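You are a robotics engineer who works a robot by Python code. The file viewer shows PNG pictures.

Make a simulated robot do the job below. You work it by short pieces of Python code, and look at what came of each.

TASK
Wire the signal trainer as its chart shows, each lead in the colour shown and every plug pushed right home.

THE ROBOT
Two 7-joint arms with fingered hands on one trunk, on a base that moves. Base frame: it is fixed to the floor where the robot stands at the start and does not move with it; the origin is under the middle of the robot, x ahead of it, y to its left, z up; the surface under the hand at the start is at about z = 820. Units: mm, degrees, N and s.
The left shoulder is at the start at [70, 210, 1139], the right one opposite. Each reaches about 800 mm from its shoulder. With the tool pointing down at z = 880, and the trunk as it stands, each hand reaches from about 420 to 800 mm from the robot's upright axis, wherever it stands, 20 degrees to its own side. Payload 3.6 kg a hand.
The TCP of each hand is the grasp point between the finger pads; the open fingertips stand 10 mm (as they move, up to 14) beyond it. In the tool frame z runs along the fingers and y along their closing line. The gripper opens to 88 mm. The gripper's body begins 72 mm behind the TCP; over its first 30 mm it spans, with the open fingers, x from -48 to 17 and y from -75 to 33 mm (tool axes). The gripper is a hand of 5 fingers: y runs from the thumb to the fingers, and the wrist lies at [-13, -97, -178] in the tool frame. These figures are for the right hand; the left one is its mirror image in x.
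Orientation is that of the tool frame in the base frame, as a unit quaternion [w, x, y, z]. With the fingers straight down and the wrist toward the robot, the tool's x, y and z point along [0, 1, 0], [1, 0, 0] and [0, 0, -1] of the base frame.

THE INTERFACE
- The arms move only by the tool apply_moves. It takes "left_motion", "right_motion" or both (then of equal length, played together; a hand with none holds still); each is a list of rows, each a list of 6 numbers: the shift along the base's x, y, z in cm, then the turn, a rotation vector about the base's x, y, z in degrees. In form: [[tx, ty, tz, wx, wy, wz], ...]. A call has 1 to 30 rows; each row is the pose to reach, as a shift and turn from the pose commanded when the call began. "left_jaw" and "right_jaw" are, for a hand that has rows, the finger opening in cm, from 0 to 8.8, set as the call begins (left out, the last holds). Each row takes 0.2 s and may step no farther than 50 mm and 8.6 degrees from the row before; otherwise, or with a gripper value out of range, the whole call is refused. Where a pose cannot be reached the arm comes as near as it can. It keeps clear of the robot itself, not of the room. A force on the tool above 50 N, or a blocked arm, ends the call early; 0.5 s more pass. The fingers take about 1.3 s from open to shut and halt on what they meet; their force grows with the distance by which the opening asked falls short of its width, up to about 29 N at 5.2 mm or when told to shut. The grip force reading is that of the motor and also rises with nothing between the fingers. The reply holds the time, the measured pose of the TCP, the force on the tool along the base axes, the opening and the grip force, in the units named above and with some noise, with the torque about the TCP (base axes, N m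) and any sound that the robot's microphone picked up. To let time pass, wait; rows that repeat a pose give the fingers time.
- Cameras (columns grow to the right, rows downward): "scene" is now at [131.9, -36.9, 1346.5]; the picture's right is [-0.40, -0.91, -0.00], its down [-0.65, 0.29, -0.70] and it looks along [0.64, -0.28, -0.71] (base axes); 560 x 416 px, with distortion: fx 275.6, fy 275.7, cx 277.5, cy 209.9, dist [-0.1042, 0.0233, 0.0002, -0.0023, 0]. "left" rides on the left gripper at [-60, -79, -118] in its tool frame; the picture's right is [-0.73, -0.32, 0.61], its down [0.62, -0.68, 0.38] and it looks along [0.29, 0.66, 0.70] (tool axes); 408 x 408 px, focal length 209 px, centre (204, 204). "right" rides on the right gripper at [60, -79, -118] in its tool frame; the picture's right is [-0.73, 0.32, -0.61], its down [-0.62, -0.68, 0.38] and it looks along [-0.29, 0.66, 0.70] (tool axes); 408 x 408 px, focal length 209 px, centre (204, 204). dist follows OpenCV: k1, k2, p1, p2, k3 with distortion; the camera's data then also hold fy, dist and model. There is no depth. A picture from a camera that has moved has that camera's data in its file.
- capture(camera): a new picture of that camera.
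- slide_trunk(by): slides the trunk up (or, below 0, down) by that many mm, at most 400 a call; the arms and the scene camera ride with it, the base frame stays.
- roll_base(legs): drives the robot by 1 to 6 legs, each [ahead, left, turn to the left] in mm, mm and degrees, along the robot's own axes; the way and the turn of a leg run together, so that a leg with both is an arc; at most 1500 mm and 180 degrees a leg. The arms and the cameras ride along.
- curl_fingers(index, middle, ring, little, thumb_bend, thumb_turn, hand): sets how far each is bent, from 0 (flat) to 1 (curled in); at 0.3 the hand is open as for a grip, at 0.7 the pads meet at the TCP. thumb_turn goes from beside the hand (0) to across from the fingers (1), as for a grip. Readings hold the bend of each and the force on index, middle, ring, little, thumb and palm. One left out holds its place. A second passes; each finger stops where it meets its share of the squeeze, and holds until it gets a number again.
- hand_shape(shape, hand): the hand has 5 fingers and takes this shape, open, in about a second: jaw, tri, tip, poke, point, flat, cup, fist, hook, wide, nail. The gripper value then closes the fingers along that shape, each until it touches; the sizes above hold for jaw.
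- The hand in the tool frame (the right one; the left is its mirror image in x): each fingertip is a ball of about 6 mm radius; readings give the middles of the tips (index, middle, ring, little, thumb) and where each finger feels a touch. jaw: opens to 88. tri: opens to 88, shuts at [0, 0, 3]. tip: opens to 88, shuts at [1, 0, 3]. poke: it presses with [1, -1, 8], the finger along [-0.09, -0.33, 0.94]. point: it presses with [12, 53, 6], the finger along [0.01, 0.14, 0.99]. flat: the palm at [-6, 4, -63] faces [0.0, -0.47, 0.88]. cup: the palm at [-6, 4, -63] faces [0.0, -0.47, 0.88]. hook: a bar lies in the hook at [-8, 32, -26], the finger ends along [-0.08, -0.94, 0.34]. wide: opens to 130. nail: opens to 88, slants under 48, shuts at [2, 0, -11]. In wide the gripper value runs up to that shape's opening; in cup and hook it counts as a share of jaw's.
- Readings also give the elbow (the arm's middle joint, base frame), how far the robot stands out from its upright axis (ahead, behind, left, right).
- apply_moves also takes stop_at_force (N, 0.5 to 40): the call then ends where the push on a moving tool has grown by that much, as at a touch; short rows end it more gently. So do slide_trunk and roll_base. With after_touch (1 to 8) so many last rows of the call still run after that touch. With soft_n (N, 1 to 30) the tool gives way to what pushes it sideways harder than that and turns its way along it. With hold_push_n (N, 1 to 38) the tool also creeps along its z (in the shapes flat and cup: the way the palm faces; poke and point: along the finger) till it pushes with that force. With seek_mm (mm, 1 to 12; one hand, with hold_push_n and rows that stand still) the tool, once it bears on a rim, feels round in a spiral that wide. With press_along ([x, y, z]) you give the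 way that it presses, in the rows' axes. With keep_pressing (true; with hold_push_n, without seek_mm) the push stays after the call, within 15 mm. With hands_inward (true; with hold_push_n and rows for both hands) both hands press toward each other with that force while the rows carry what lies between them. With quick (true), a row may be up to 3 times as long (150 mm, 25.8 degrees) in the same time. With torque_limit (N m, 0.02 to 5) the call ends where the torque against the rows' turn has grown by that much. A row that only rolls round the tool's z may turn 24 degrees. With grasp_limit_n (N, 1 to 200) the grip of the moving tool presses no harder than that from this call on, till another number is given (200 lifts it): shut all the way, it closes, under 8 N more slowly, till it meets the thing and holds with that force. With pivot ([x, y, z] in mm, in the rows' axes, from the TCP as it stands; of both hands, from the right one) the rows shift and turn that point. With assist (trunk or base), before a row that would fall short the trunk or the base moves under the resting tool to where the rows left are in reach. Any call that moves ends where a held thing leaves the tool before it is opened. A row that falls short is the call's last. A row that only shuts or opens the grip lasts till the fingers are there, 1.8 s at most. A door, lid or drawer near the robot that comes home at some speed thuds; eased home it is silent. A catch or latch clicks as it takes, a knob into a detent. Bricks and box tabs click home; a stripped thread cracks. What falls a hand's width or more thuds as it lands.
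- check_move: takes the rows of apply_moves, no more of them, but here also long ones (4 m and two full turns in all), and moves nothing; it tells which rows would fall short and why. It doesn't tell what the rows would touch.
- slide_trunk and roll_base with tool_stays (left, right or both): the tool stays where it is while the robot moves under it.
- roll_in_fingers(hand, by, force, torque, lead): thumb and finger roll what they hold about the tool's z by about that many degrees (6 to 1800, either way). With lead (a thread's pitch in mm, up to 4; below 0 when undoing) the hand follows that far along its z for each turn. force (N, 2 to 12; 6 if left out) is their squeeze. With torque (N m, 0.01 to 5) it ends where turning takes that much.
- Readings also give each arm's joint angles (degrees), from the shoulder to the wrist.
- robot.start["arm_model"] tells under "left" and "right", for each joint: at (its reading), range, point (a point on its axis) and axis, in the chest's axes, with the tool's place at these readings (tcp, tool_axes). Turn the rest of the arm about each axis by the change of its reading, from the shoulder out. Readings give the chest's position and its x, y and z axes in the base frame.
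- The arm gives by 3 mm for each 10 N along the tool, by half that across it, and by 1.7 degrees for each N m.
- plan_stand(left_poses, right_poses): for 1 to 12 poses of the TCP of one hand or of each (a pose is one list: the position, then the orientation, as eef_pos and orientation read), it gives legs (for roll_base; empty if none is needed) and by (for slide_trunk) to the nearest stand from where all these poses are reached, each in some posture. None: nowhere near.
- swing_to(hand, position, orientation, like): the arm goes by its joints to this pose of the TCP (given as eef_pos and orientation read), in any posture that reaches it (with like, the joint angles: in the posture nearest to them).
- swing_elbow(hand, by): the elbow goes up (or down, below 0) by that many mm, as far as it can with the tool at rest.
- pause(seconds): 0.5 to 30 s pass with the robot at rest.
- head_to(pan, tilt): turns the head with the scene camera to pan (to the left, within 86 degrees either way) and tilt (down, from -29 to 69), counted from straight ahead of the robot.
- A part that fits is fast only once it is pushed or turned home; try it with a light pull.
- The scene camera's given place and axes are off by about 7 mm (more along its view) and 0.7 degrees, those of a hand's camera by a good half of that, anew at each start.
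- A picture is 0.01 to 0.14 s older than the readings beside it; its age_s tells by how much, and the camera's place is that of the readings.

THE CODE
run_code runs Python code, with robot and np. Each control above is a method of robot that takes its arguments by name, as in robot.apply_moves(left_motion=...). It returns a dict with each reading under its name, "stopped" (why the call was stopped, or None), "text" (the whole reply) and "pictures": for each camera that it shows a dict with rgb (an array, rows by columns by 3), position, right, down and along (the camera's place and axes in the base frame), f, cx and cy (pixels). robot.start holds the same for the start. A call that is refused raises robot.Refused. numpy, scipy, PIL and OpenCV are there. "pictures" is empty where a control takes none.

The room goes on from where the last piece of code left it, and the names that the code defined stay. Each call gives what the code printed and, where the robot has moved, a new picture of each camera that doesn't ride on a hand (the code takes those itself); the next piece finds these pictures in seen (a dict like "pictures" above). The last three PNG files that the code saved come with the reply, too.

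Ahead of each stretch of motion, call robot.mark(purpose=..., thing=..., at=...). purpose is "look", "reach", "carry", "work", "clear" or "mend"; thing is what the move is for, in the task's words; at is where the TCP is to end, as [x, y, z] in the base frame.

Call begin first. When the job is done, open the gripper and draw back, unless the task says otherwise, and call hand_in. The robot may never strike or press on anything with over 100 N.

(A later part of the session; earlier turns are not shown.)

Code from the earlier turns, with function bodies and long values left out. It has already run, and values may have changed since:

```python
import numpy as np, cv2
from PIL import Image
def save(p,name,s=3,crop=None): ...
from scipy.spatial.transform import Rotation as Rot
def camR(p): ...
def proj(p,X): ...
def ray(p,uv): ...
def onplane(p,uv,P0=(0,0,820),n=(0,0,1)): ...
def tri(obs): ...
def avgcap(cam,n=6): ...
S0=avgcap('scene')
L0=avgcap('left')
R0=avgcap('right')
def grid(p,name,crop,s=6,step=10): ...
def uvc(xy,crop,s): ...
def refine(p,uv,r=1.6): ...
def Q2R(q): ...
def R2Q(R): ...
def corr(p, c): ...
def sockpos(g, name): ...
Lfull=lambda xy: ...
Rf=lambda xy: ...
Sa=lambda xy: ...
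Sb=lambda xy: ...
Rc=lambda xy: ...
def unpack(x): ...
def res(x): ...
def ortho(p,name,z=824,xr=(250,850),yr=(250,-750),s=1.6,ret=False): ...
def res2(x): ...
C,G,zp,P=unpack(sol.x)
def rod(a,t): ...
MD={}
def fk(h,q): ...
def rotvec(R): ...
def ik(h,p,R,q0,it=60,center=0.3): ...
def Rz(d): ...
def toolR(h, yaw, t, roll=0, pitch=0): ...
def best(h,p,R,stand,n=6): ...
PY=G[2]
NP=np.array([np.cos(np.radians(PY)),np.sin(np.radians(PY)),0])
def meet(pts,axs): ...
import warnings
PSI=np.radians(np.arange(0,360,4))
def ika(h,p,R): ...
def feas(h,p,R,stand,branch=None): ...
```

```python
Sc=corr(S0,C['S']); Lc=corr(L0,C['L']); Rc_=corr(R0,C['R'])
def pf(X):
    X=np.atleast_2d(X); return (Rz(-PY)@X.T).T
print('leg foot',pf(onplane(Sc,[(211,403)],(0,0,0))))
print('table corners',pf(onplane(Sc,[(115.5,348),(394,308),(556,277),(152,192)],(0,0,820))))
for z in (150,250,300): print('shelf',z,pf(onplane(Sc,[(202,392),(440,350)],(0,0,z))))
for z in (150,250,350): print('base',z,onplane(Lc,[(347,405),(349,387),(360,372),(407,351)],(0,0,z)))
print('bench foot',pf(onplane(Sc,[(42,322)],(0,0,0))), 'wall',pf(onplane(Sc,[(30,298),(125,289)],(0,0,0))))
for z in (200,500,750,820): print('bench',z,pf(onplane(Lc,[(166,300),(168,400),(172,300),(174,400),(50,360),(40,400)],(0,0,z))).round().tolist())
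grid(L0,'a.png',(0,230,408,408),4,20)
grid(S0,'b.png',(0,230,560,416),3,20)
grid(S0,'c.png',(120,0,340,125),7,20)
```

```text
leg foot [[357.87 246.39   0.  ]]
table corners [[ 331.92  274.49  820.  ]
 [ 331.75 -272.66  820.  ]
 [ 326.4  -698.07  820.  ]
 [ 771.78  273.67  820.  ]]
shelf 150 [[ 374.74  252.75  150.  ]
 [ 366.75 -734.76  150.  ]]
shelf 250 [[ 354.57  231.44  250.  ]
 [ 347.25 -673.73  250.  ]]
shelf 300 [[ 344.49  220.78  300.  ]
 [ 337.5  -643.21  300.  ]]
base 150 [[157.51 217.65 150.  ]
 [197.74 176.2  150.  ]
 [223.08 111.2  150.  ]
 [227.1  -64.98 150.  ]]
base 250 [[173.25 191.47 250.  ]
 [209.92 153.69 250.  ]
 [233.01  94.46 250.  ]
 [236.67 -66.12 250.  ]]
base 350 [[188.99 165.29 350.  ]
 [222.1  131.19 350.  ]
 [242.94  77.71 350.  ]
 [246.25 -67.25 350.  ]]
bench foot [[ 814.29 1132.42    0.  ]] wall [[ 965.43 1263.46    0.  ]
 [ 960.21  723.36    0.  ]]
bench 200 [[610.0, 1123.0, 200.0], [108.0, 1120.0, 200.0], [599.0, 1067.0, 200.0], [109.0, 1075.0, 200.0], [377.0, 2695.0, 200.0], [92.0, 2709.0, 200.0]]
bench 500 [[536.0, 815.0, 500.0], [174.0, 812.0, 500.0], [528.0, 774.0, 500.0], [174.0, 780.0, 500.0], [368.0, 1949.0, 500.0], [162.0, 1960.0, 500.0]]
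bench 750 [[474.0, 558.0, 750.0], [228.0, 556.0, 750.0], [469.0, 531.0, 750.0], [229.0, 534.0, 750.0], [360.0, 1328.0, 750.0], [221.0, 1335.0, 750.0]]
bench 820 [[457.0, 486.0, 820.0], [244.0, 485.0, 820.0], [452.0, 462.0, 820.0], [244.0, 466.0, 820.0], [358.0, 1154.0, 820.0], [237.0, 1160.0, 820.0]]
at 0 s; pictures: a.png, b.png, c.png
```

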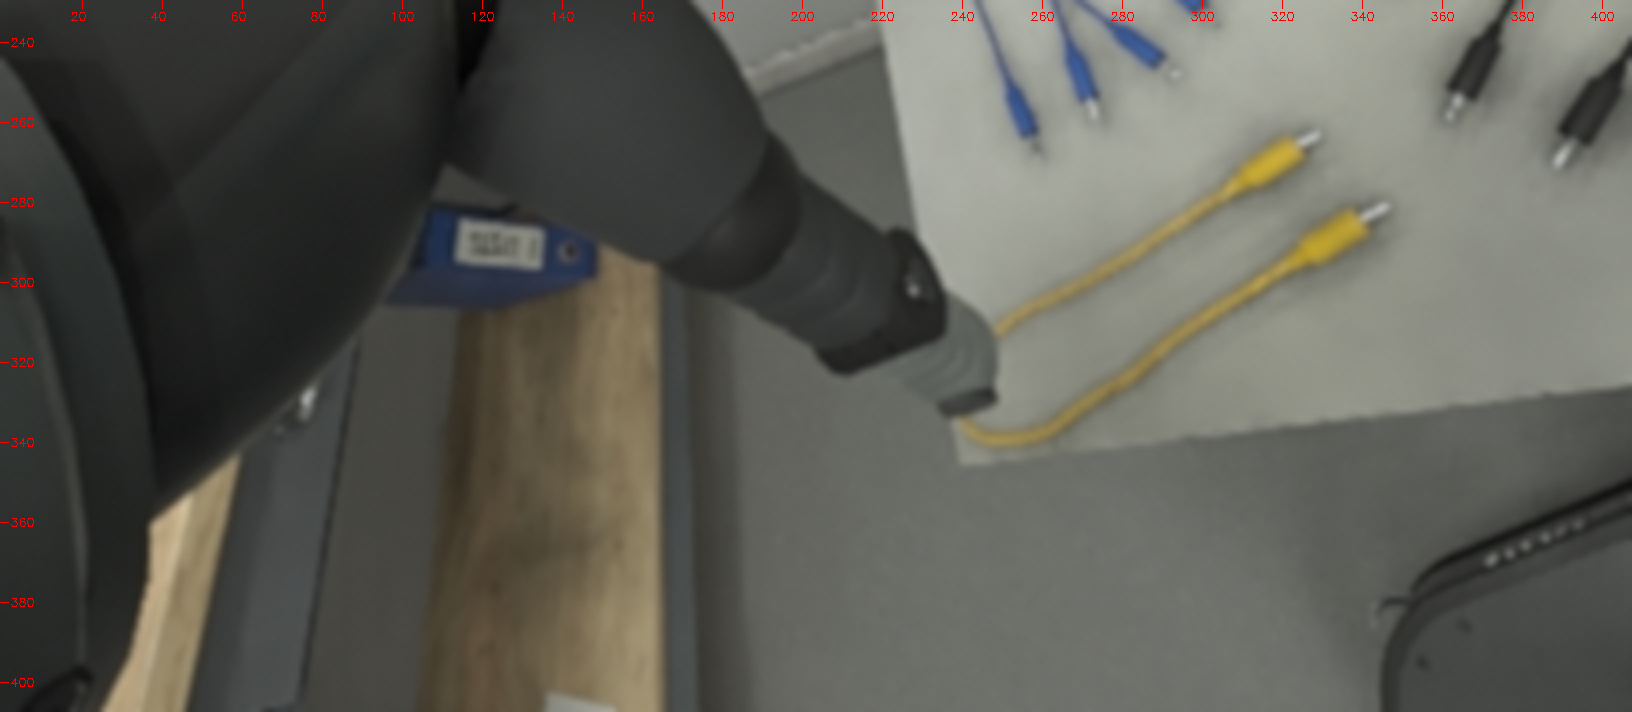

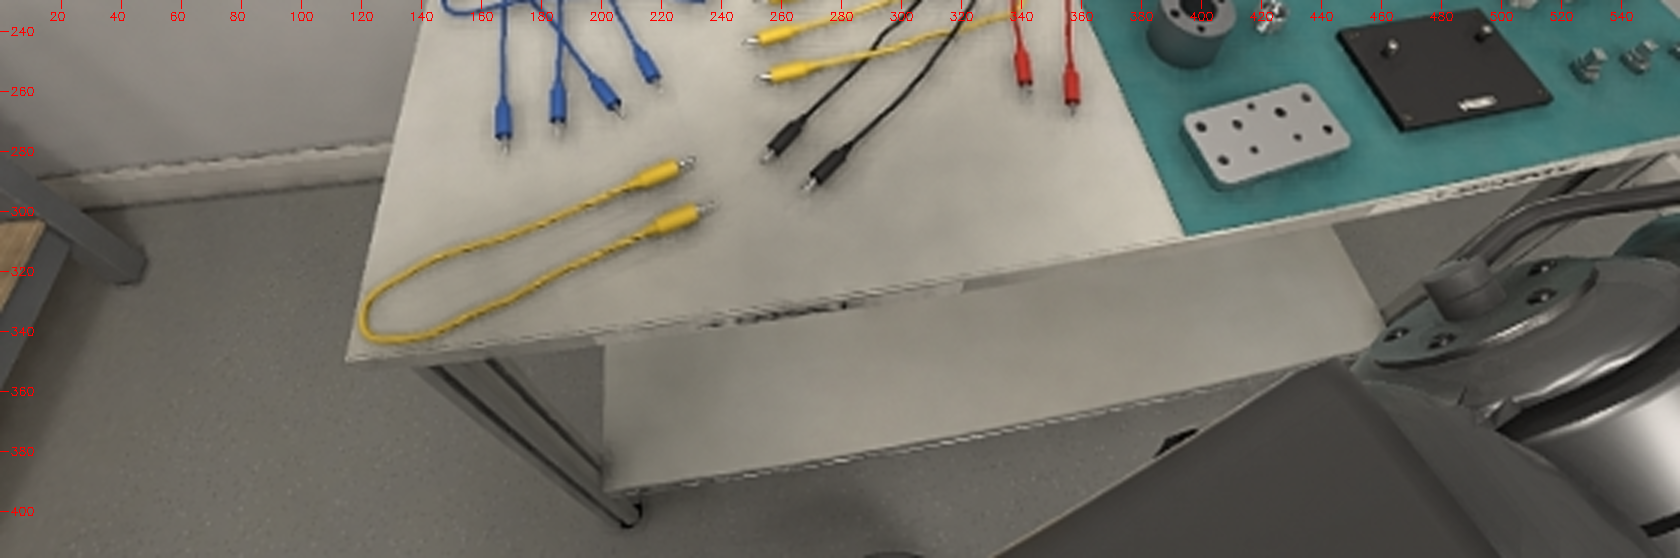

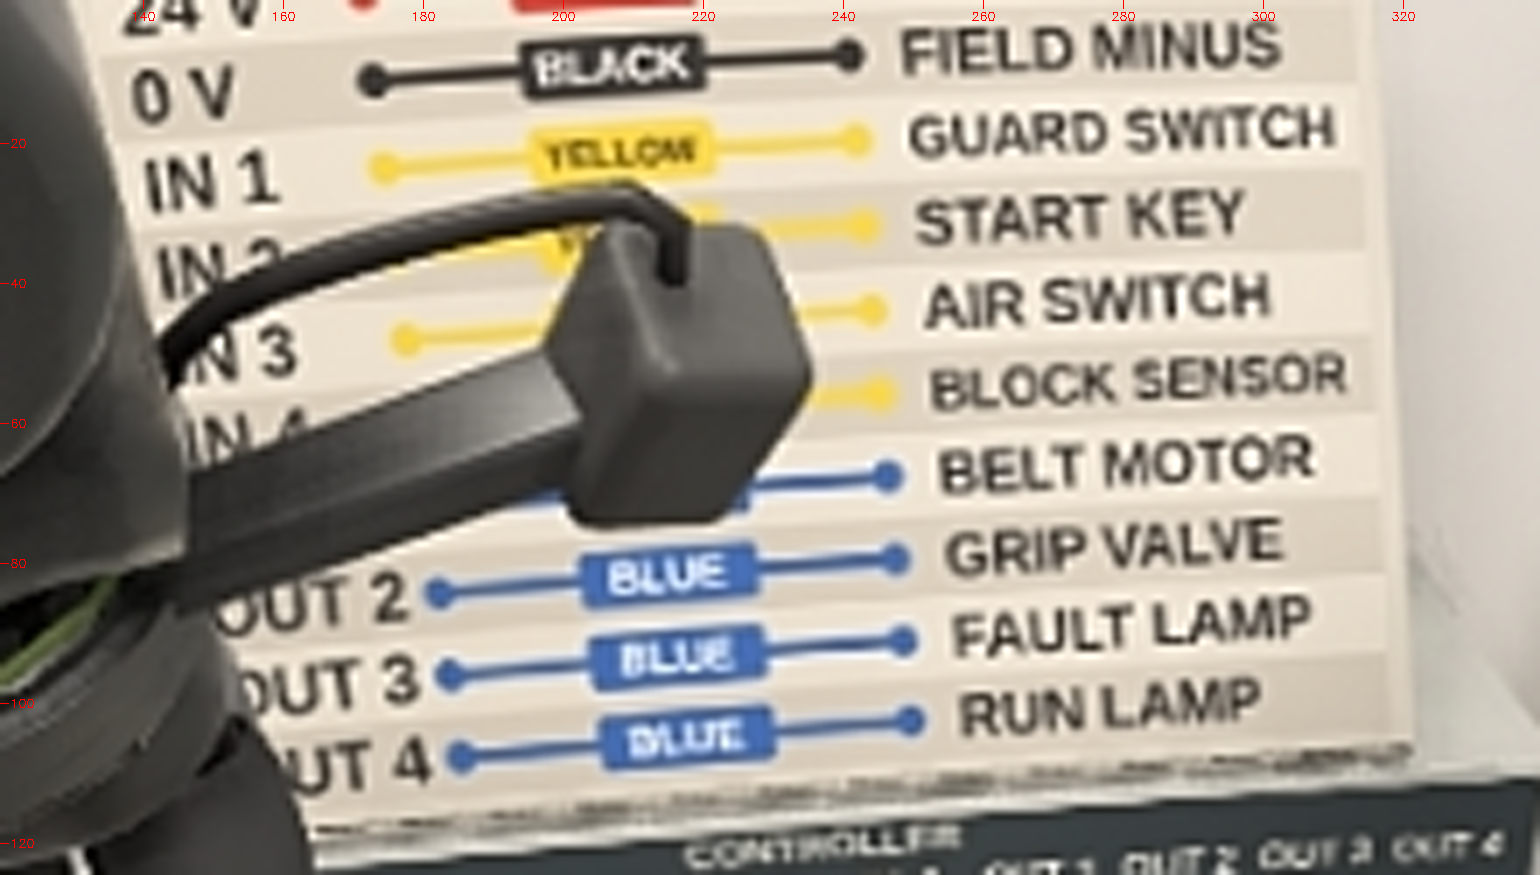

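```python
RP=Rz(PY)
def W(a,l,z): return RP@np.array([a,l,z],float)
def Pn(X): return (RP.T@np.array(X,float).T).T
def orthoP(p,name,z=825.5,ar=(320,780),lr=(300,-500),s=2,ret=False,st=None):
    xs=ar[1]-(np.arange(int((ar[1]-ar[0])*s)))/s; ys=lr[0]-(np.arange(int((lr[0]-lr[1])*s)))/s
    X,Y=np.meshgrid(xs,ys,indexing='ij'); Pw=np.c_[X.ravel(),Y.ravel(),np.full(X.size,z)]@RP.T
    uv=proj(p,Pw).astype(np.float32); dep=(Pw-p['position'])@np.array(p['along']); uv[dep<10]=-10
    uv=uv.reshape(*X.shape,2)
    im=cv2.remap(p['rgb'],uv[...,0],uv[...,1],cv2.INTER_CUBIC)
    if ret: return im
    st=st or (50 if s<4 else 10)
    for x in range(int(ar[0]//st+1)*st,int(ar[1]),st):
        r=int((ar[1]-x)*s); cv2.putText(im,str(x),(2,r+4),0,.45,(255,0,0),1)
        for y in range(int(lr[1]//st+1)*st,int(lr[0]),st):
            cv2.circle(im,(int((lr[0]-y)*s),r),1,(255,0,0),-1)
    for y in range(int(lr[1]//st+1)*st,int(lr[0]),st):
        cv2.putText(im,str(y),(int((lr[0]-y)*s)-15,14),0,.45,(255,0,0),1)
    if name: Image.fromarray(im).save(name)
    return im
orthoP(Sc,'a.png',lr=(300,-560))
print(Pn(sockpos(G,'L0')),Pn(sockpos(G,'L9')))
```

```text
[753.47 227.15 874.46] [ 753.47 -222.14  874.46]
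at 0 s; pictures: a.png
```

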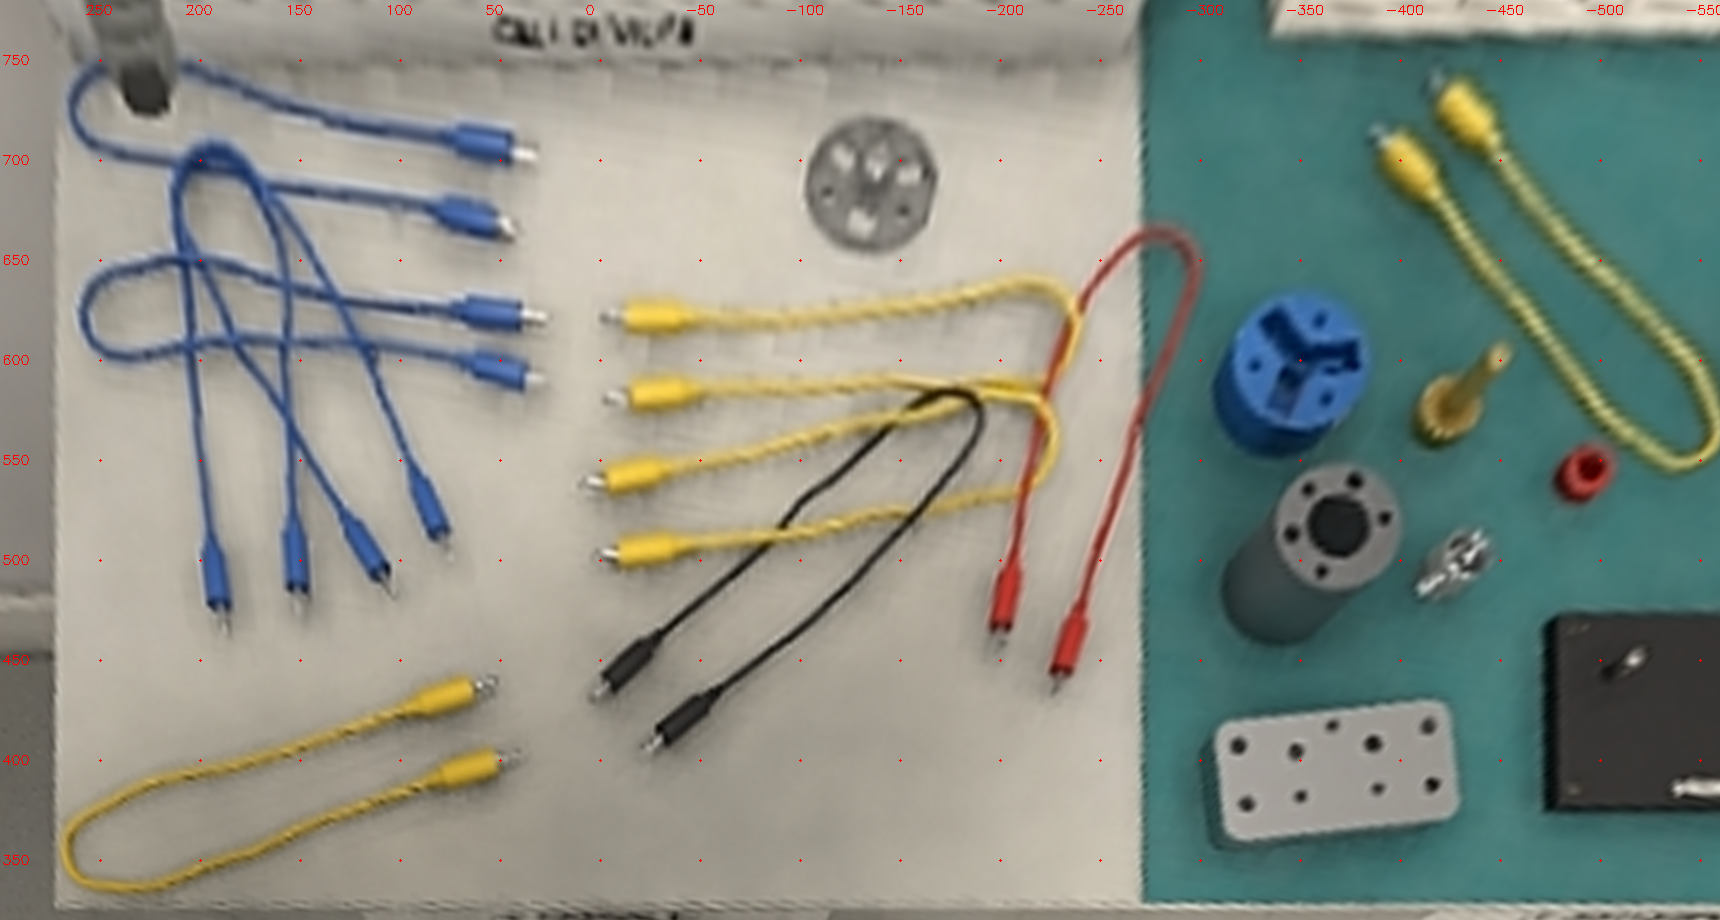

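```python
PL=dict(A1=(708,57,-97),A2=(671,64,-105),B1=(623,52,-94),B2=(595,50,-100),C1=(488,191,-172),C2=(497,152,-178),D1=(502,115,-147),D2=(523,83,-157),
E1=(622,-24,88),E2=(583,-28,95),F1=(542,-17,100),F2=(505,-22,98),G1=(432,76,-75),G2=(396,64,-77),K1=(444,-11,135),K2=(417,-39,130),R1=(477,-202,172),R2=(454,-234,165),H1=(697,-403,40),H2=(722,-432,35))
def standP(a,l,hd,z=1139):
    w=W(a,l,0); return (w[0],w[1],PY+hd,z)
def mpick(h,n,st):
    a,l,y=PL[n] if isinstance(n,str) else n; return min(feas(h,W(a,l,z),toolR(h,PY+y,35),st)[0] for z in (826,880))
def mins(h,s,st,rolls=(40,55)):
    return max(min(feas(h,sockpos(G,s)-d*NP,toolR(h,PY,35,r),st)[0] for d in(10,60)) for r in rolls)
ls=list(range(300,-301,-50))
for hd,a in((0,45),(15,20),(-15,20)):
    print('heading',hd,'  l',' '.join('%4d'%l for l in ls))
    for h,items in(('left','A2 B1 B2 C1 C2 D1 D2 G1 R1 L0 L4 L6 L9 U9'),('right','C1 C2 D1 E1 F1 K1 R1 R2 H1 L0 L1 L3 L5 L7 L9')):
        for n in items.split():
            f=mins if n[0] in 'LU' else mpick
            print('   %5s %s    '%(h,n),' '.join('%4s'%(int(v) if v>0 else '.') for v in [f(h,n,standP(a,l,hd)) for l in ls]))
```

```text
heading 0   l  300  250  200  150  100   50    0  -50 -100 -150 -200 -250 -300
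    left A2        .   13   25   34   42   48   49   49   46   40   34   25    4
    left B1        9   21   30   39   45   47   47   46   47   50   51   46   39
    left B2       13   23   33   41   46   44   42   42   43   46   49   42   35
    left C1       27   27   25   23   20   15   11    6    0    .    .    .    .
    left C2       13   19   20   18   16   13    9    5    0    .    .    .    .
    left D1       27   36   43   40   38   35   30   29   24   18   11    4    .
    left D2       10   22   31   30   28   29   28   24   19   13    6    .    .
    left G1        5    8   10    8    5    2    .    .    .    2    7   13   21
    left R1        .    .    .    .    .    .    .    6   13   14   14   12   10
    left L0       21   30   34   35   35   36   37   37   35   33   24    4    .
    left L4        .    .    .    4   21   30   34   35   35   36   37   37   35
    left L6        .    .    .    .    .    4   21   30   34   35   35   36   37
    left L9        .    .    .    .    .    .    .    .    4   21   30   34   35
    left U9        .    .    .    .    .    .    .    .   12   23   30   29   30
   right C1        7   10   11   12   10    4    .    .    .    .    .    .    .
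   right C2        7   10   13   15   16   14    8    .    .    .    .    .    .
   right D1        .    .    .    .    .    .    .    .    .    .    .    .    .
   right E1       49   52   48   44   43   43   44   41   41   34   25   15    2
   right F1       42   40   35   32   30   29   31   33   38   39   31   21   11
   right K1       23   27   34   30   27   27   27   30   34   40   34   25   15
   right R1        .    .    .    .    .    6   11   16   20   23   27   28   29
   right R2        .    .    .    .    3    8   14   19   24   28   28   31   32
   right H1        .    .    .   20   37   47   45   39   34   30   26   22   20
   right L0       35   34   30   21    2    .    .    .    .    .    .    .    .
   right L1       36   35   34   30   21    2    .    .    .    .    .    .    .
   right L3       37   36   36   35   34   30   21    2    .    .    .    .    .
   right L5       35   37   38   36   36   35   34   30   21    2    .    .    .
   right L7       25   33   35   37   38   36   36   35   34   30   21    2    .
   right L9        .    5   25   33   35   37   38   36   36   35   34   30   21
heading 15   l  300  250  200  150  100   50    0  -50 -100 -150 -200 -250 -300
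    left A2        .    .    .    .    .    .    .    .    .    .    .    .    .
    left B1        .    .    0   11   20   28   35   40   45   42   37   28   14
    left B2        .    .    6   16   24   31   38   44   49   47   42   34   22
    left C1        .    .    4    5    3    0    .    .    .    .    .    .    .
    left C2        .    .    .    .    .    .    .    .    .    .    .    .    .
    left D1        .    6   16   24   28   29   26   22   16    9    .    .    .
    left D2        .    .    .    .    8   14   11    7    1    .    .    .    .
    left G1        1    7   13   15   17   18   14   13   14   16   20   25   32
    left R1        .    .    .    .    .    .    .    .    .    .    .    .    .
    left L0        .    .    .    .    .    .    .    .    .    .    .    .    .
    left L4        .    .    .    .    .    .    .    .    .    .    .    .    .
    left L6        .    .    .    .    .    .    .    .    .    .    .    .    .
    left L9        .    .    .    .    .    .    .    .    .    .    .    .    .
    left U9        .    .    .    .    .    .    .    .    .    .    .    .    .
   right C1        9   12   15   17   17   16   12    .    .    .    .    .    .
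   right C2        8   12   16   18   20   21   20   16    .    .    .    .    .
   right D1        .    .    .    .    .    .    .    .    .    .    .    .    .
   right E1       47   49   43   39   37   36   37   39   39   37   37   36   26
   right F1       41   38   32   27   24   23   24   26   30   35   37   37   31
   right K1       28   37   31   26   23   21   21   23   26   31   37   44   34
   right R1        .    .    .    .    1    7   10   15   20   24   27   29   28
   right R2        .    .    .    .    3    9   14   17   23   28   29   33   35
   right H1        .    .    .   23   40   51   48   41   35   29   25   20   17
   right L0       33   32   31   32   31   15    .    .    .    .    .    .    .
   right L1       35   33   32   31   32   31   15    .    .    .    .    .    .
   right L3       37   36   35   33   32   31   32   31   15    .    .    .    .
   right L5       38   38   37   36   35   33   32   31   32   31   15    .    .
   right L7       32   33   38   38   37   36   35   33   32   31   32   31   15
   right L9        .   17   32   33   38   38   37   36   35   33   32   31   32
heading -15   l  300  250  200  150  100   50    0  -50 -100 -150 -200 -250 -300
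    left A2       24   37   46   50   52   52   52   51   46   41   35   29   16
    left B1       32   40   41   42   43   40   39   39   41   45   50   44   38
    left B2       35   42   43   43   39   36   35   36   38   41   47   41   34
    left C1       30   30   28   24   20   15   10    8    2    .    .    .    .
    left C2       25   25   24   21   19   14   10    5    3    .    .    .    .
    left D1       47   47   46   42   40   36   30   28   23   19   13    5    .
    left D2       34   36   35   33   31   28   28   23   18   12    7    0    .
    left G1       10    9    6    5    0    .    .    .    .    0    6   13   22
    left R1        .    .    .    .    .    .   14   18   20   19   18   15   11
    left L0       31   31   32   33   35   36   37   37   37   33   32   16    .
    left L4        .    .   16   32   31   31   32   33   35   36   37   37   37
    left L6        .    .    .    .   16   32   31   31   32   33   35   36   37
    left L9        .    .    .    .    .    .    .   16   32   31   31   32   33
    left U9        .    .    .    .    .    .    .   24   26   27   26   26   27
   right C1        .    .    .    .    .    .    .    .    .    .    .    .    .
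   right C2        .    .    .    .    .    .    .    .    .    .    .    .    .
   right D1        .    .    .    .    .    .    .    .    .    .    .    .    .
   right E1       32   40   46   49   45   39   32   25   17    7    .    .    .
   right F1       38   45   48   50   50   49   42   34   26   18    9    .    .
   right K1       22   27   29   33   39   44   45   38   30   22   13    3    .
   right R1        .    .    .    .    .    .    .    3    6    9   10    6    .
   right R2        .    .    .    .    .    .    6   11   16   20   22   23   18
   right H1        .    .    .    .    .    9   24   32   37   37   34   29   23
   right L0        .    .    .    .    .    .    .    .    .    .    .    .    .
   right L1        .    .    .    .    .    .    .    .    .    .    .    .    .
   right L3        .    .    .    .    .    .    .    .    .    .    .    .    .
   right L5        .    .    .    .    .    .    .    .    .    .    .    .    .
   right L7        .    .    .    .    .    .    .    .    .    .    .    .    .
   right L9        .    .    .    .    .    .    .    .    .    .    .    .    .
at 0 s; pictures: none, as the robot has not moved
```

```python
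ST=dict(robot.start)
def upd(r):
    for k,v in r.items():
        if k not in('pictures',): ST[k]=v
    if r.get('stopped'): print('STOPPED:',r['stopped'])
    return r
def tcp(h): return np.array(ST[h+'_eef_pos'],float),Q2R(ST[h+'_orientation'])
robot.mark(purpose='reach',thing='signal trainer',at=list(W(45+420,20-378,1168)))
r=upd(robot.roll_base(legs=[[44,14,-15.6]])); print(r['text'])
robot.mark(purpose='look',thing='chart of the signal trainer',at=list(tcp('right')[0]))
r=upd(robot.head_to(pan=0,tilt=34)); print(r['text'])
S1=avgcap('scene'); save(S1,'a.png',3)
```

```text
time: 1.8
left_eef_pos: [435.9, -121.6, 1164.1]
left_orientation: [-0.001, 0.796, 0.605, 0.0]
left_contact_force: [-0.5, -0.1, 0.1]
left_moment: [-0.02, 0.0, 0.01]
left_width: 87.7
left_finger_force: 0.1
left_shape: jaw
left_bend: [0.3, 0.3, 0.3, 0.3, 0.3, 0.97]
left_finger forces: [0.1, 0.1, 0.0, 0.0, 0.0, 0.1]
left_fingertips: [[-5.6, 49.2, 2.0], [9.8, 49.9, 2.6], [23.2, 49.3, 0.1], [36.3, 47.8, -15.9], [-0.7, -50.2, 0.6]]
left_joint angles: [139.3, 18.8, -99.3, 111.8, 98.9, -80.9, 91.4]
left_elbow: [384.6, 207.9, 1360.9]
right_eef_pos: [351.9, -472.2, 1167.8]
right_orientation: [-0.001, 0.797, 0.604, 0.0]
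right_contact_force: [0.4, 0.1, -0.2]
right_moment: [0.01, -0.01, 0.0]
right_width: 87.5
right_finger_force: 0.0
right_shape: jaw
right_bend: [0.3, 0.3, 0.3, 0.3, 0.3, 0.97]
right_finger forces: [0.1, 0.0, 0.1, 0.0, 0.0, 0.0]
right_fingertips: [[5.3, 48.8, 2.4], [-8.9, 50.0, 2.5], [-23.0, 49.7, -0.2], [-36.3, 48.1, -16.3], [0.0, -49.6, 0.3]]
right_joint angles: [16.4, 112.5, 9.2, 113.9, -75.1, 70.3, -152.8]
right_elbow: [-26.5, -485.7, 1266.4]
trunk travel left (down, up): [-675.0, 265.0]
robot x, y, heading: [45.2, 10.5, -15.9]
stands out: [488.0, 267.0, 337.0, 569.0]
chest position: [46.7, 6.2, 1138.2]
chest axes: [[0.963, -0.2696, -0.0021], [0.2696, 0.963, 0.0015], [0.0017, -0.0021, 1.0]]
head pan, tilt: [-23.8, 45.2]
time: 3.0
left_eef_pos: [435.6, -121.3, 1164.2]
left_orientation: [-0.001, 0.796, 0.605, 0.0]
left_contact_force: [1.5, -1.5, 0.4]
left_moment: [0.01, 0.0, -0.01]
left_width: 87.7
left_finger_force: 0.0
left_shape: jaw
left_bend: [0.3, 0.3, 0.3, 0.3, 0.3, 0.97]
left_finger forces: [0.0, 0.0, 0.0, 0.1, 0.1, 0.1]
left_fingertips: [[-5.6, 49.2, 2.0], [9.8, 49.9, 2.6], [23.2, 49.3, 0.1], [36.3, 47.8, -15.9], [-0.7, -50.2, 0.6]]
left_joint angles: [139.3, 18.8, -99.3, 111.9, 98.9, -80.9, 91.4]
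left_elbow: [384.6, 207.9, 1360.9]
right_eef_pos: [351.5, -472.0, 1168.0]
right_orientation: [-0.001, 0.797, 0.604, 0.0]
right_contact_force: [-0.5, -0.2, -1.4]
right_moment: [0.02, 0.0, -0.01]
right_width: 87.5
right_finger_force: 0.1
right_shape: jaw
right_bend: [0.3, 0.3, 0.3, 0.3, 0.3, 0.97]
right_finger forces: [0.0, 0.0, 0.1, 0.1, 0.0, 0.1]
right_fingertips: [[5.3, 48.8, 2.4], [-8.9, 50.0, 2.5], [-23.0, 49.7, -0.2], [-36.3, 48.1, -16.3], [0.0, -49.6, 0.3]]
right_joint angles: [16.4, 112.4, 9.2, 113.9, -75.1, 70.3, -152.8]
right_elbow: [-26.5, -485.7, 1266.4]
trunk travel left (down, up): [-675.0, 265.0]
robot x, y, heading: [45.2, 10.5, -15.9]
stands out: [488.0, 267.0, 338.0, 568.0]
chest position: [46.4, 6.5, 1138.2]
chest axes: [[0.963, -0.2695, -0.0019], [0.2695, 0.963, 0.0014], [0.0014, -0.0018, 1.0]]
head pan, tilt: [-0.1, 34.1]
at 3 s; pictures: scene, a.png
```

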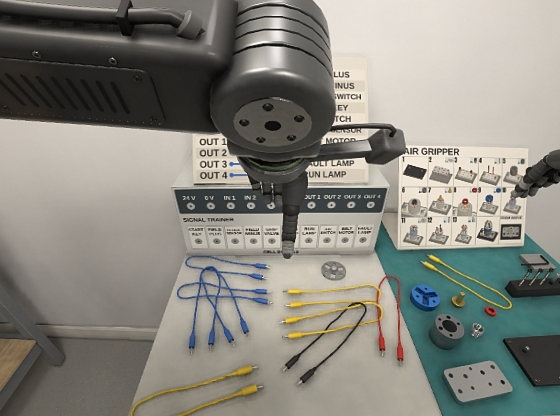

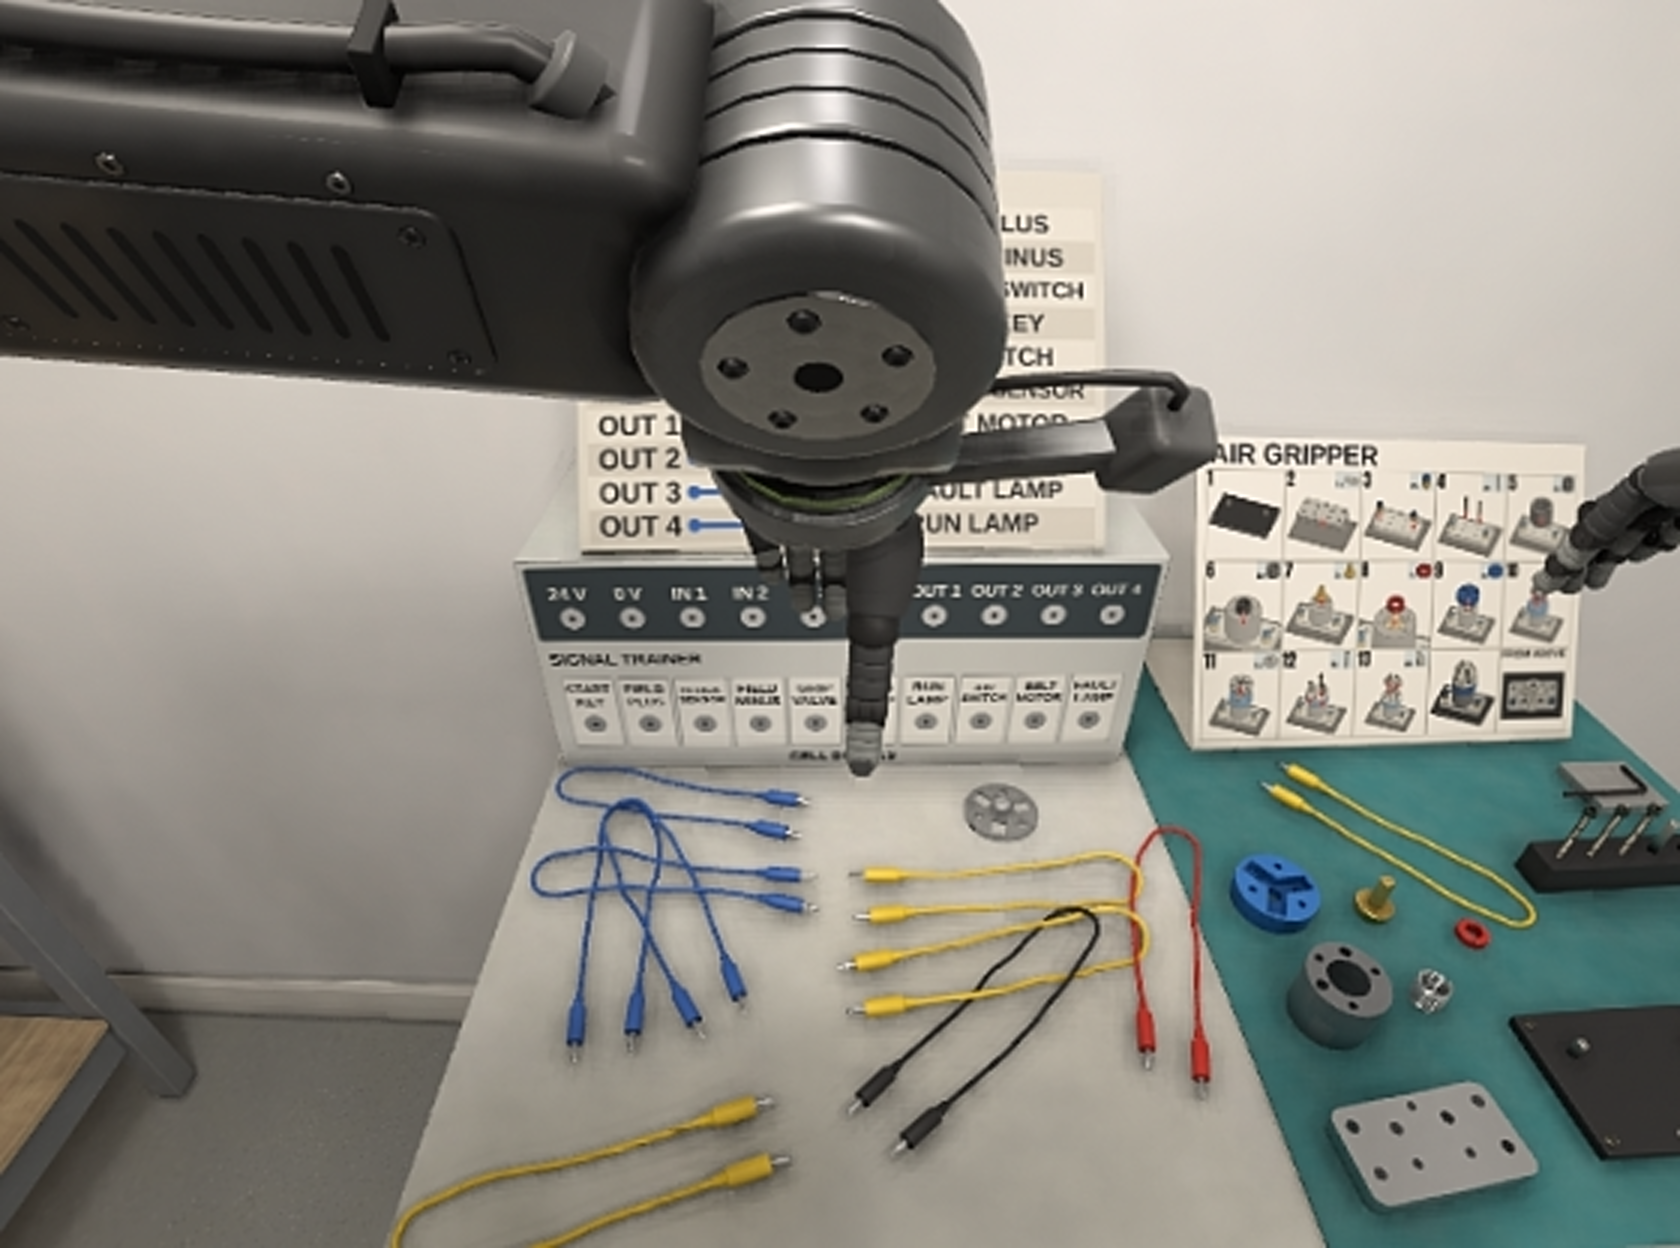

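```python
def eul(h,R):
    e=Rot.from_matrix(RP.T@R@toolR(h,0,0).T).as_euler('ZXY',degrees=True)
    yaw=e[0]
    if h=='right' and yaw<-100: yaw+=360
    if h=='left' and yaw>100: yaw-=360
    return np.array([yaw,-e[2],e[1] if h=='right' else -e[1]])
def par2R(h,e): return toolR(h,PY+e[0],e[1],e[2])
def cur(h):
    p,R=tcp(h); return np.r_[Pn(p),eul(h,R)]
from scipy.interpolate import PchipInterpolator
def path(h,keys,start=None,vmax=42,wmax=8.0,ease=True,n=None):
    K=np.array([cur(h) if start is None else start]+[np.array(k,float) for k in keys])
    d=[max(np.linalg.norm(b[:3]-a[:3])/vmax,np.degrees(np.linalg.norm(rotvec(par2R(h,b[3:])@par2R(h,a[3:]).T)))/wmax,abs(b[3]-a[3])/wmax*.8,.3) for a,b in zip(K[:-1],K[1:])]
    s=np.r_[0,np.cumsum(d)]; f=PchipInterpolator(s,K) if len(K)>2 else (lambda u:K[0]+np.outer(u/s[-1],K[1]-K[0]))
    u=np.linspace(0,s[-1],300); X=f(u); Rs=[par2R(h,x[3:]) for x in X]
    c=np.r_[0,np.cumsum([max(np.linalg.norm(X[i+1,:3]-X[i,:3])/vmax,np.degrees(np.arccos(np.clip((np.trace(Rs[i+1]@Rs[i].T)-1)/2,-1,1)))/wmax)+1e-9 for i in range(299)])]
    N=n or int(np.ceil(c[-1]+(1.2 if ease and c[-1]>1 else 0)))
    w=np.ones(N)
    if ease and N>2: w[0]=.5; w[-1]=.3
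    return f(np.interp(np.cumsum(w)/w.sum()*c[-1],c,u))
def rows(h,X,start=None):
    s=cur(h) if start is None else start; p0=RP@s[:3]; R0=par2R(h,s[3:])
    return [[*((RP@x[:3]-p0)/10).round(4).tolist(),*np.degrees(rotvec(par2R(h,x[3:])@R0.T)).round(3).tolist()] for x in X]
def check(h,keys,**k):
    X=path(h,keys,**k); r=robot.check_move(**{h+'_motion':rows(h,X[np.linspace(0,len(X)-1,min(30,len(X))).round().astype(int)])}); print(len(X),'rows:',r['text']); return r
def brief(h):
    print(h,'at',cur(h).round(1),'F',Pn(ST[h+'_contact_force']).round(1),'w',ST[h+'_width'],'grip',ST[h+'_finger_force'],'q',np.round(ST[h+'_joint angles']).astype(int).tolist(),'t',ST['time'])
def go(h,keys,vmax=42,wmax=8.0,ease=True,n=None,tail=0,**kw):
    X=path(h,keys,vmax=vmax,wmax=wmax,ease=ease,n=n); X=np.r_[X,np.repeat(X[-1:],tail,0)]
    if 'jaw' in kw: kw[h+'_jaw']=kw.pop('jaw')
    s=None
    for i in range(0,len(X),30):
        r=upd(robot.apply_moves(**{h+'_motion':rows(h,X[i:i+30],s)},**kw)); s=X[min(i+29,len(X)-1)]
        if r.get('stopped'): break
    brief(h); return r
def stand():
    c=ST['chest position']; ax=np.array(ST['chest axes']); return (c[0],c[1],np.degrees(np.arctan2(ax[0][1],ax[0][0])),c[2])
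print(cur('left'),cur('right'),stand())
for h,k in(('left',[500,210,1000,-150,35,0]),('left',[488,191,826,-172,35,0]),('left',[738,27,874,0,35,45]),('right',[622,-60,920,88,35,0]),('right',[622,-24,826,88,35,0]),('right',[738,-22,874,0,35,45])):
    for b in(-1,1):
        mg,q,E=feas(h,W(*k[:3]),par2R(h,k[3:]),stand(),b); print(h,k,b,round(mg),q.round(),Pn(E).round())
check('left',[[490,200,1010,-150,35,0]])
```

```text
[ 452.17    0.2  1164.2   -89.94   -0.07    0.09] [ 465.4  -360.2  1168.     89.9     0.07    0.09] (46.4, 6.5, np.float64(-15.634522125907345), 1138.2)
left [500, 210, 1000, -150, 35, 0] -1 15 [ 107.   59. -113.   93.  147.  -66.  -31.] [ 289.  478. 1180.]
left [500, 210, 1000, -150, 35, 0] 1 18 [ 116.   56. -127.   93.  -25.   63.  143.] [ 291.  471. 1207.]
left [488, 191, 826, -172, 35, 0] -1 12 [  86.   42. -118.   75.  149.  -69.  -62.] [ 356.  415. 1107.]
left [488, 191, 826, -172, 35, 0] 1 15 [  94.   38. -132.   75.  -18.   66.  110.] [ 368.  400. 1135.]
left [738, 27, 874, 0, 35, 45] -1 10 [ 70.   8. -72.  58.  47. -71. 162.] [ 404.  247. 1044.]
left [738, 27, 874, 0, 35, 45] 1 29 [  93.    6. -118.   58.  -96.   50.   -7.] [ 419.  239. 1138.]
right [622, -60, 920, 88, 35, 0] -1 41 [  89.   46. -103.  103.   56.  -33.   90.] [ 344. -391. 1128.]
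right [622, -60, 920, 88, 35, 0] 1 40 [  85.   47.  -98.  103. -124.   36.  -93.] [ 341. -393. 1114.]
right [622, -24, 826, 88, 35, 0] -1 49 [ 71.  38. -96.  94.  39. -32.  96.] [ 355. -357. 1052.]
right [622, -24, 826, 88, 35, 0] 1 25 [  57.   37.  -76.   94. -139.   40. -100.] [ 333. -354. 1002.]
right [738, -22, 874, 0, 35, 45] -1 11 [ 71.  14. -73.  62.  50. -70. 161.] [ 400. -238. 1045.]
right [738, -22, 874, 0, 35, 45] 1 30 [  93.   12. -117.   62.  -98.   50.   -8.] [ 416. -230. 1141.]
10 rows: every row is in reach
left fingertips at the last pose, as now bent (base frame): [[532.0, 12.0, 1012.0], [542.0, 14.0, 1003.0], [555.0, 17.0, 997.0], [574.0, 24.0, 1003.0], [511.0, 109.0, 1010.0]]
at 3 s; pictures: scene
```

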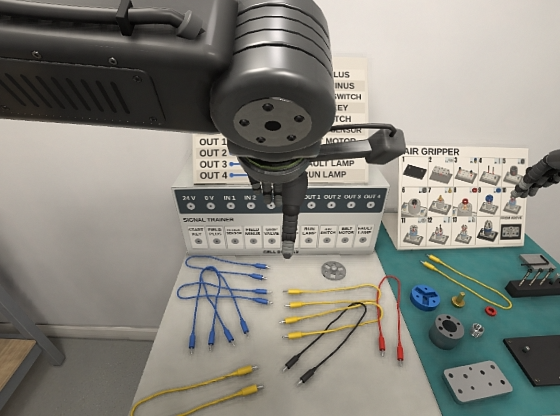

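```python
check('right',[[600,-100,960,88,35,0],[622,-24,826,88,35,0],[630,-24,880,80,35,0],[700,-22,876,0,35,45],[740,-22,874,0,35,45]])
check('left',[[490,200,1010,-150,35,0],[488,191,826,-172,35,0],[490,180,900,-165,35,0],[700,27,876,0,35,45],[740,27,874,0,35,45]])
r=check('left',[[490,200,1010,-150,35,0]]); print(r.keys())
```

```text
28 rows: right hand would fall short: row 12, 13, 14, 15, 16, 17, 18, 19, 20, 21, 22, 23, 24, 25, 26, 27, 28 (row 12: joint 1, 2 at its end (1 is at the shoulder); short by 40.0 mm and 0.0 degrees; another posture of the arm reaches the last pose; with assist the robot looks for a place from which the rows are in reach)
right fingertips at the last pose, as now bent (base frame): [[701.0, -254.0, 841.0], [692.0, -246.0, 834.0], [681.0, -239.0, 830.0], [661.0, -236.0, 836.0], [716.0, -184.0, 910.0]]
40 rows: every row is in reach
left fingertips at the last pose, as now bent (base frame): [[733.0, -140.0, 841.0], [721.0, -143.0, 834.0], [708.0, -143.0, 830.0], [689.0, -135.0, 835.0], [710.0, -208.0, 909.0]]
10 rows: every row is in reach
left fingertips at the last pose, as now bent (base frame): [[532.0, 12.0, 1012.0], [542.0, 14.0, 1003.0], [555.0, 17.0, 997.0], [574.0, 24.0, 1003.0], [511.0, 109.0, 1010.0]]
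dict_keys(['stopped', 'text', 'every row is in reach', 'left fingertips at the last pose, as now bent (base frame)', 'pictures'])
at 3 s; pictures: scene
```

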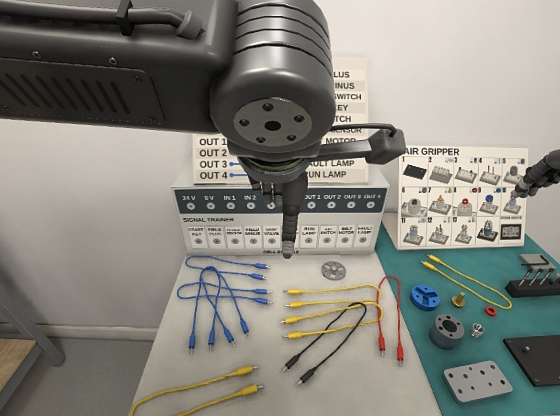

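```python
robot.mark(purpose='reach',thing='blue lead',at=list(W(490,200,1010)))
go('left',[[490,200,1010,-150,35,0]])
S2=avgcap('scene'); save(S2,'a.png',3)
def fkw(h,q):
    p,R,pts,axs=fk(h,q); A=np.array(ST['chest axes']).T; c=np.array(ST['chest position']); return A@p+c,A@R,pts@A.T+c
q0=np.array(ST['right_joint angles'])
k=[600,-80,940,88,35,0]
mg,q1,E=feas('right',W(*k[:3]),par2R('right',k[3:]),stand(),1); print(q1,mg)
for u in np.linspace(0,1,9):
    p,R,pts=fkw('right',q0+(q1-q0)*u); print(Pn(p).round(),Pn(pts[5]).round(),Pn(pts[3]).round(),Pn(p+R@[60,-79,-118]).round())
```

```text
left at [ 489.7  199.  1010.1 -150.    35.    -0.2] F [ 0.1  0.2 -0.4] w 87.7 grip 0.1 q [97, 62, -97, 97, 139, -68, -23] t 6.1
[  98.92   50.8  -112.5   109.58 -123.47   30.96  -85.95] 34.420392674124855
[ 463. -357. 1170.] [ 366. -369. 1348.] [ 104. -470. 1264.] [ 384. -297. 1288.]
[ 482. -380. 1130.] [ 374. -408. 1299.] [ 103. -486. 1219.] [ 406. -330. 1254.]
[ 508. -377. 1086.] [ 392. -422. 1246.] [ 116. -494. 1177.] [ 433. -341. 1216.]
[ 538. -348. 1046.] [ 417. -410. 1196.] [ 142. -495. 1142.] [ 462. -328. 1178.]
[ 567. -299. 1013.] [ 446. -377. 1156.] [ 178. -489. 1118.] [ 491. -293. 1147.]
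[ 589. -237.  989.] [ 471. -330. 1126.] [ 218. -476. 1108.] [ 512. -243. 1123.]
[ 601. -173.  972.] [ 488. -276. 1105.] [ 259. -458. 1113.] [ 524. -187. 1104.]
[ 603. -117.  956.] [ 497. -227. 1090.] [ 296. -435. 1131.] [ 525. -135. 1088.]
[600. -80. 940.] [ 499. -189. 1078.] [ 325. -410. 1161.] [ 520.  -96. 1071.]
at 6 s; pictures: scene, a.png
```

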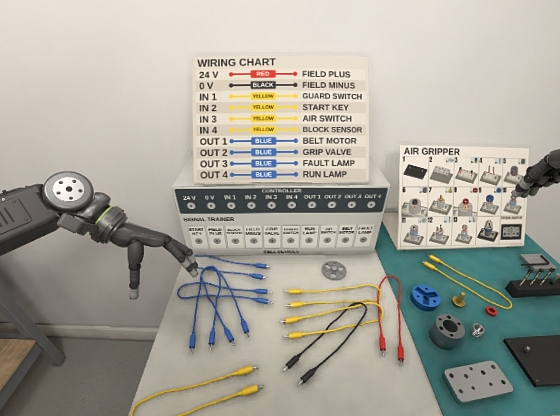

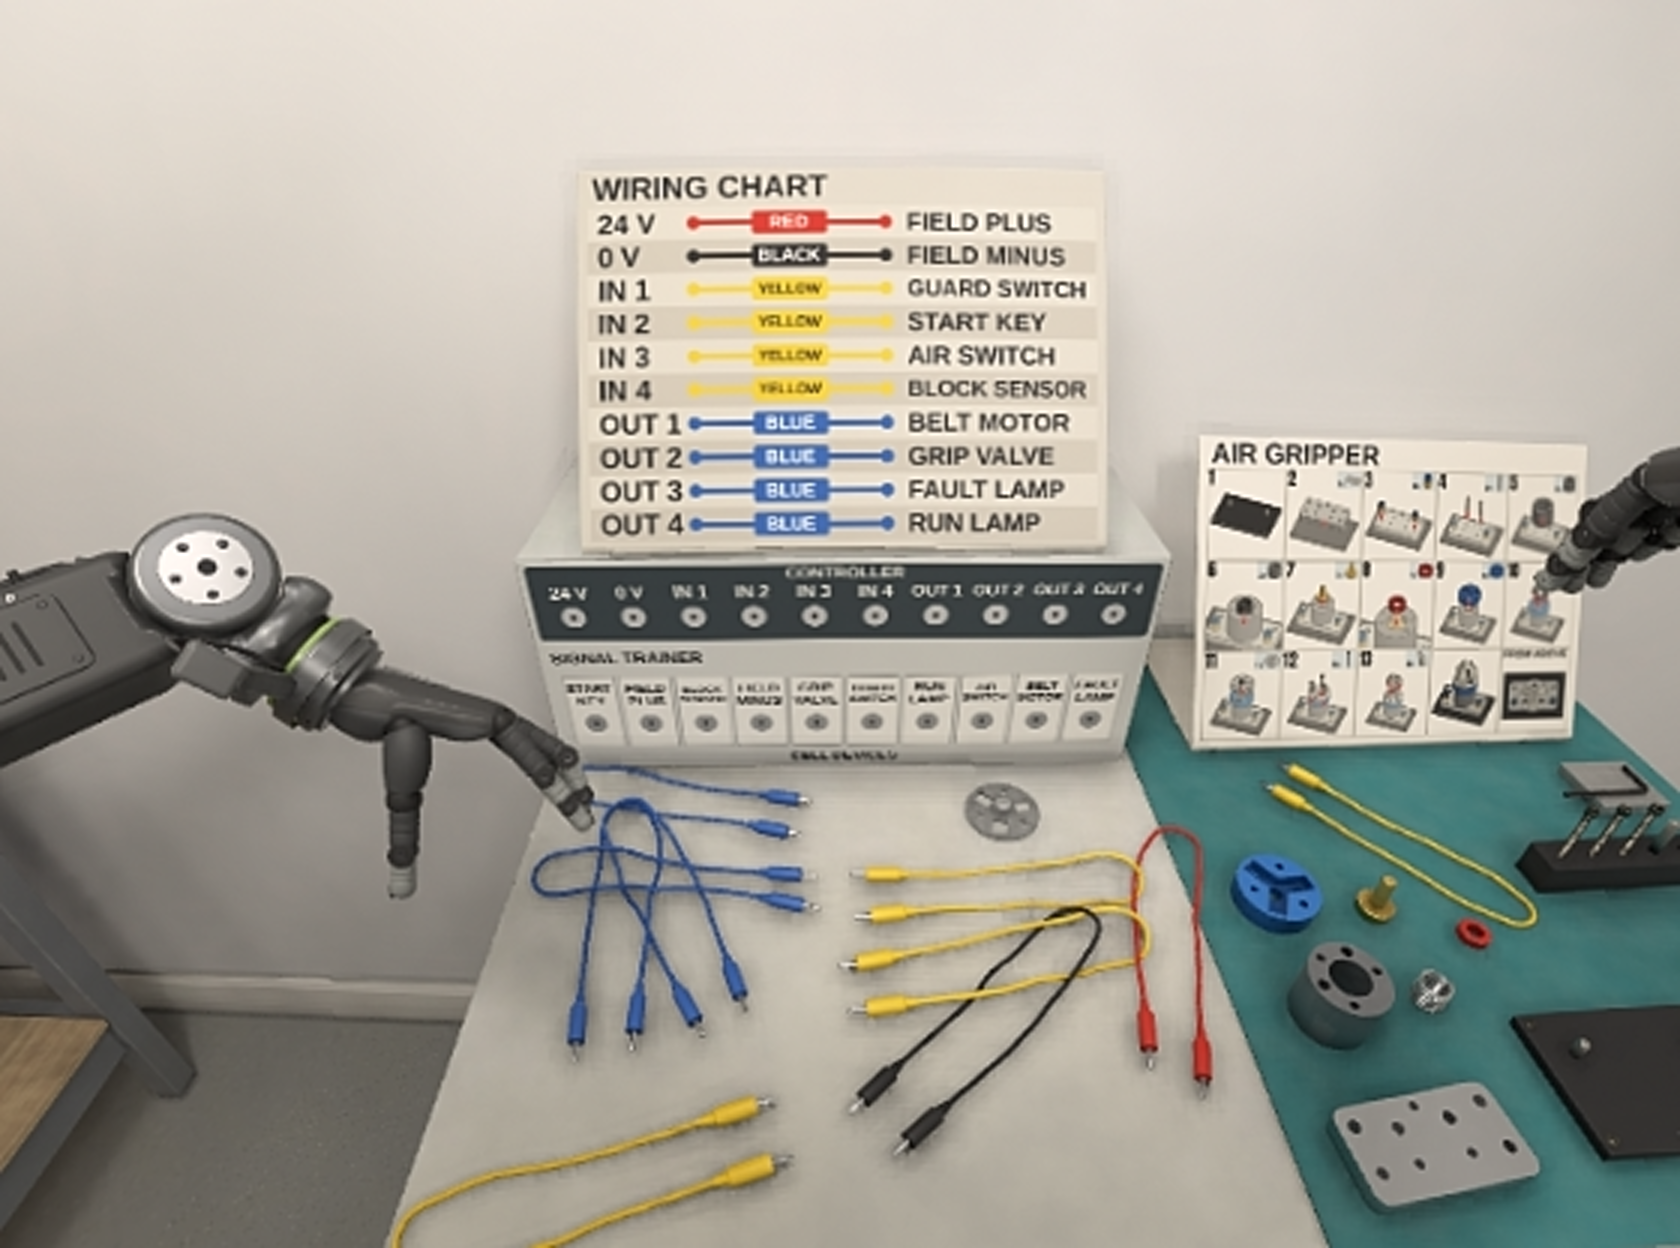

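```python
robot.mark(purpose='reach',thing='yellow lead',at=list(W(622,-24,826)))
k=[610,-55,925,88,35,0]
r=upd(robot.swing_to(hand='right',position=list(W(*k[:3])),orientation=R2Q(par2R('right',k[3:])),like=[88,47,-102,105,-124,34,-90])); brief('right')
r=upd(robot.hand_shape(shape='tip',hand='right')); print(r['text'])
R1=avgcap('right'); save(R1,'a.png',3)
S3=avgcap('scene'); grid(S3,'b.png',(220,140,460,340),6,20)
L1=avgcap('left'); save(L1,'c.png',2.5)
```

```text
right at [610.2 -56.  924.   87.8  35.2  -0. ] F [-1.   0.6  0.1] w 88.0 grip 0.1 q [86, 48, -98, 107, -127, 38, -88] t 9.6
time: 10.5
left_eef_pos: [524.6, 60.7, 1010.9]
left_orientation: [0.039, 0.946, 0.119, -0.298]
left_contact_force: [-0.7, 1.0, -0.2]
left_moment: [-0.01, 0.0, 0.0]
left_width: 87.7
left_finger_force: 0.0
left_shape: jaw
left_bend: [0.3, 0.3, 0.3, 0.3, 0.3, 0.97]
left_finger forces: [0.0, 0.0, 0.0, 0.1, 0.0, 0.0]
left_fingertips: [[-5.6, 49.2, 2.0], [9.8, 49.9, 2.6], [23.2, 49.3, 0.1], [36.3, 47.8, -15.9], [-0.7, -50.2, 0.6]]
left_joint angles: [97.3, 61.8, -97.2, 97.8, 139.2, -67.8, -22.2]
left_elbow: [403.5, 391.4, 1152.1]
right_eef_pos: [572.6, -218.1, 924.0]
right_orientation: [-0.178, 0.77, 0.562, 0.244]
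right_contact_force: [-1.0, -0.1, -0.4]
right_moment: [0.02, -0.01, 0.02]
right_width: 88.0
right_finger_force: 0.1
right_shape: tip
right_bend: [0.31, 0.9, 0.92, 0.92, 0.33, 0.97]
right_finger forces: [0.1, 0.1, 0.0, 0.1, 0.1, 0.1]
right_fingertips: [[0.0, 48.8, 1.5], [-7.8, -2.5, -35.9], [-21.6, -4.9, -42.2], [-31.1, -7.7, -45.7], [0.0, -49.6, 0.3]]
right_joint angles: [86.3, 47.8, -98.4, 107.3, -127.3, 37.9, -87.8]
right_elbow: [218.1, -474.8, 1115.9]
trunk travel left (down, up): [-675.0, 265.0]
robot x, y, heading: [45.2, 10.5, -15.9]
stands out: [625.0, 267.0, 535.0, 486.0]
chest position: [48.2, 7.9, 1135.9]
chest axes: [[0.963, -0.2695, -0.0029], [0.2695, 0.963, -0.0004], [0.0029, -0.0004, 1.0]]
head pan, tilt: [-0.1, 34.1]
at 10 s; pictures: scene, a.png, b.png, c.png
```

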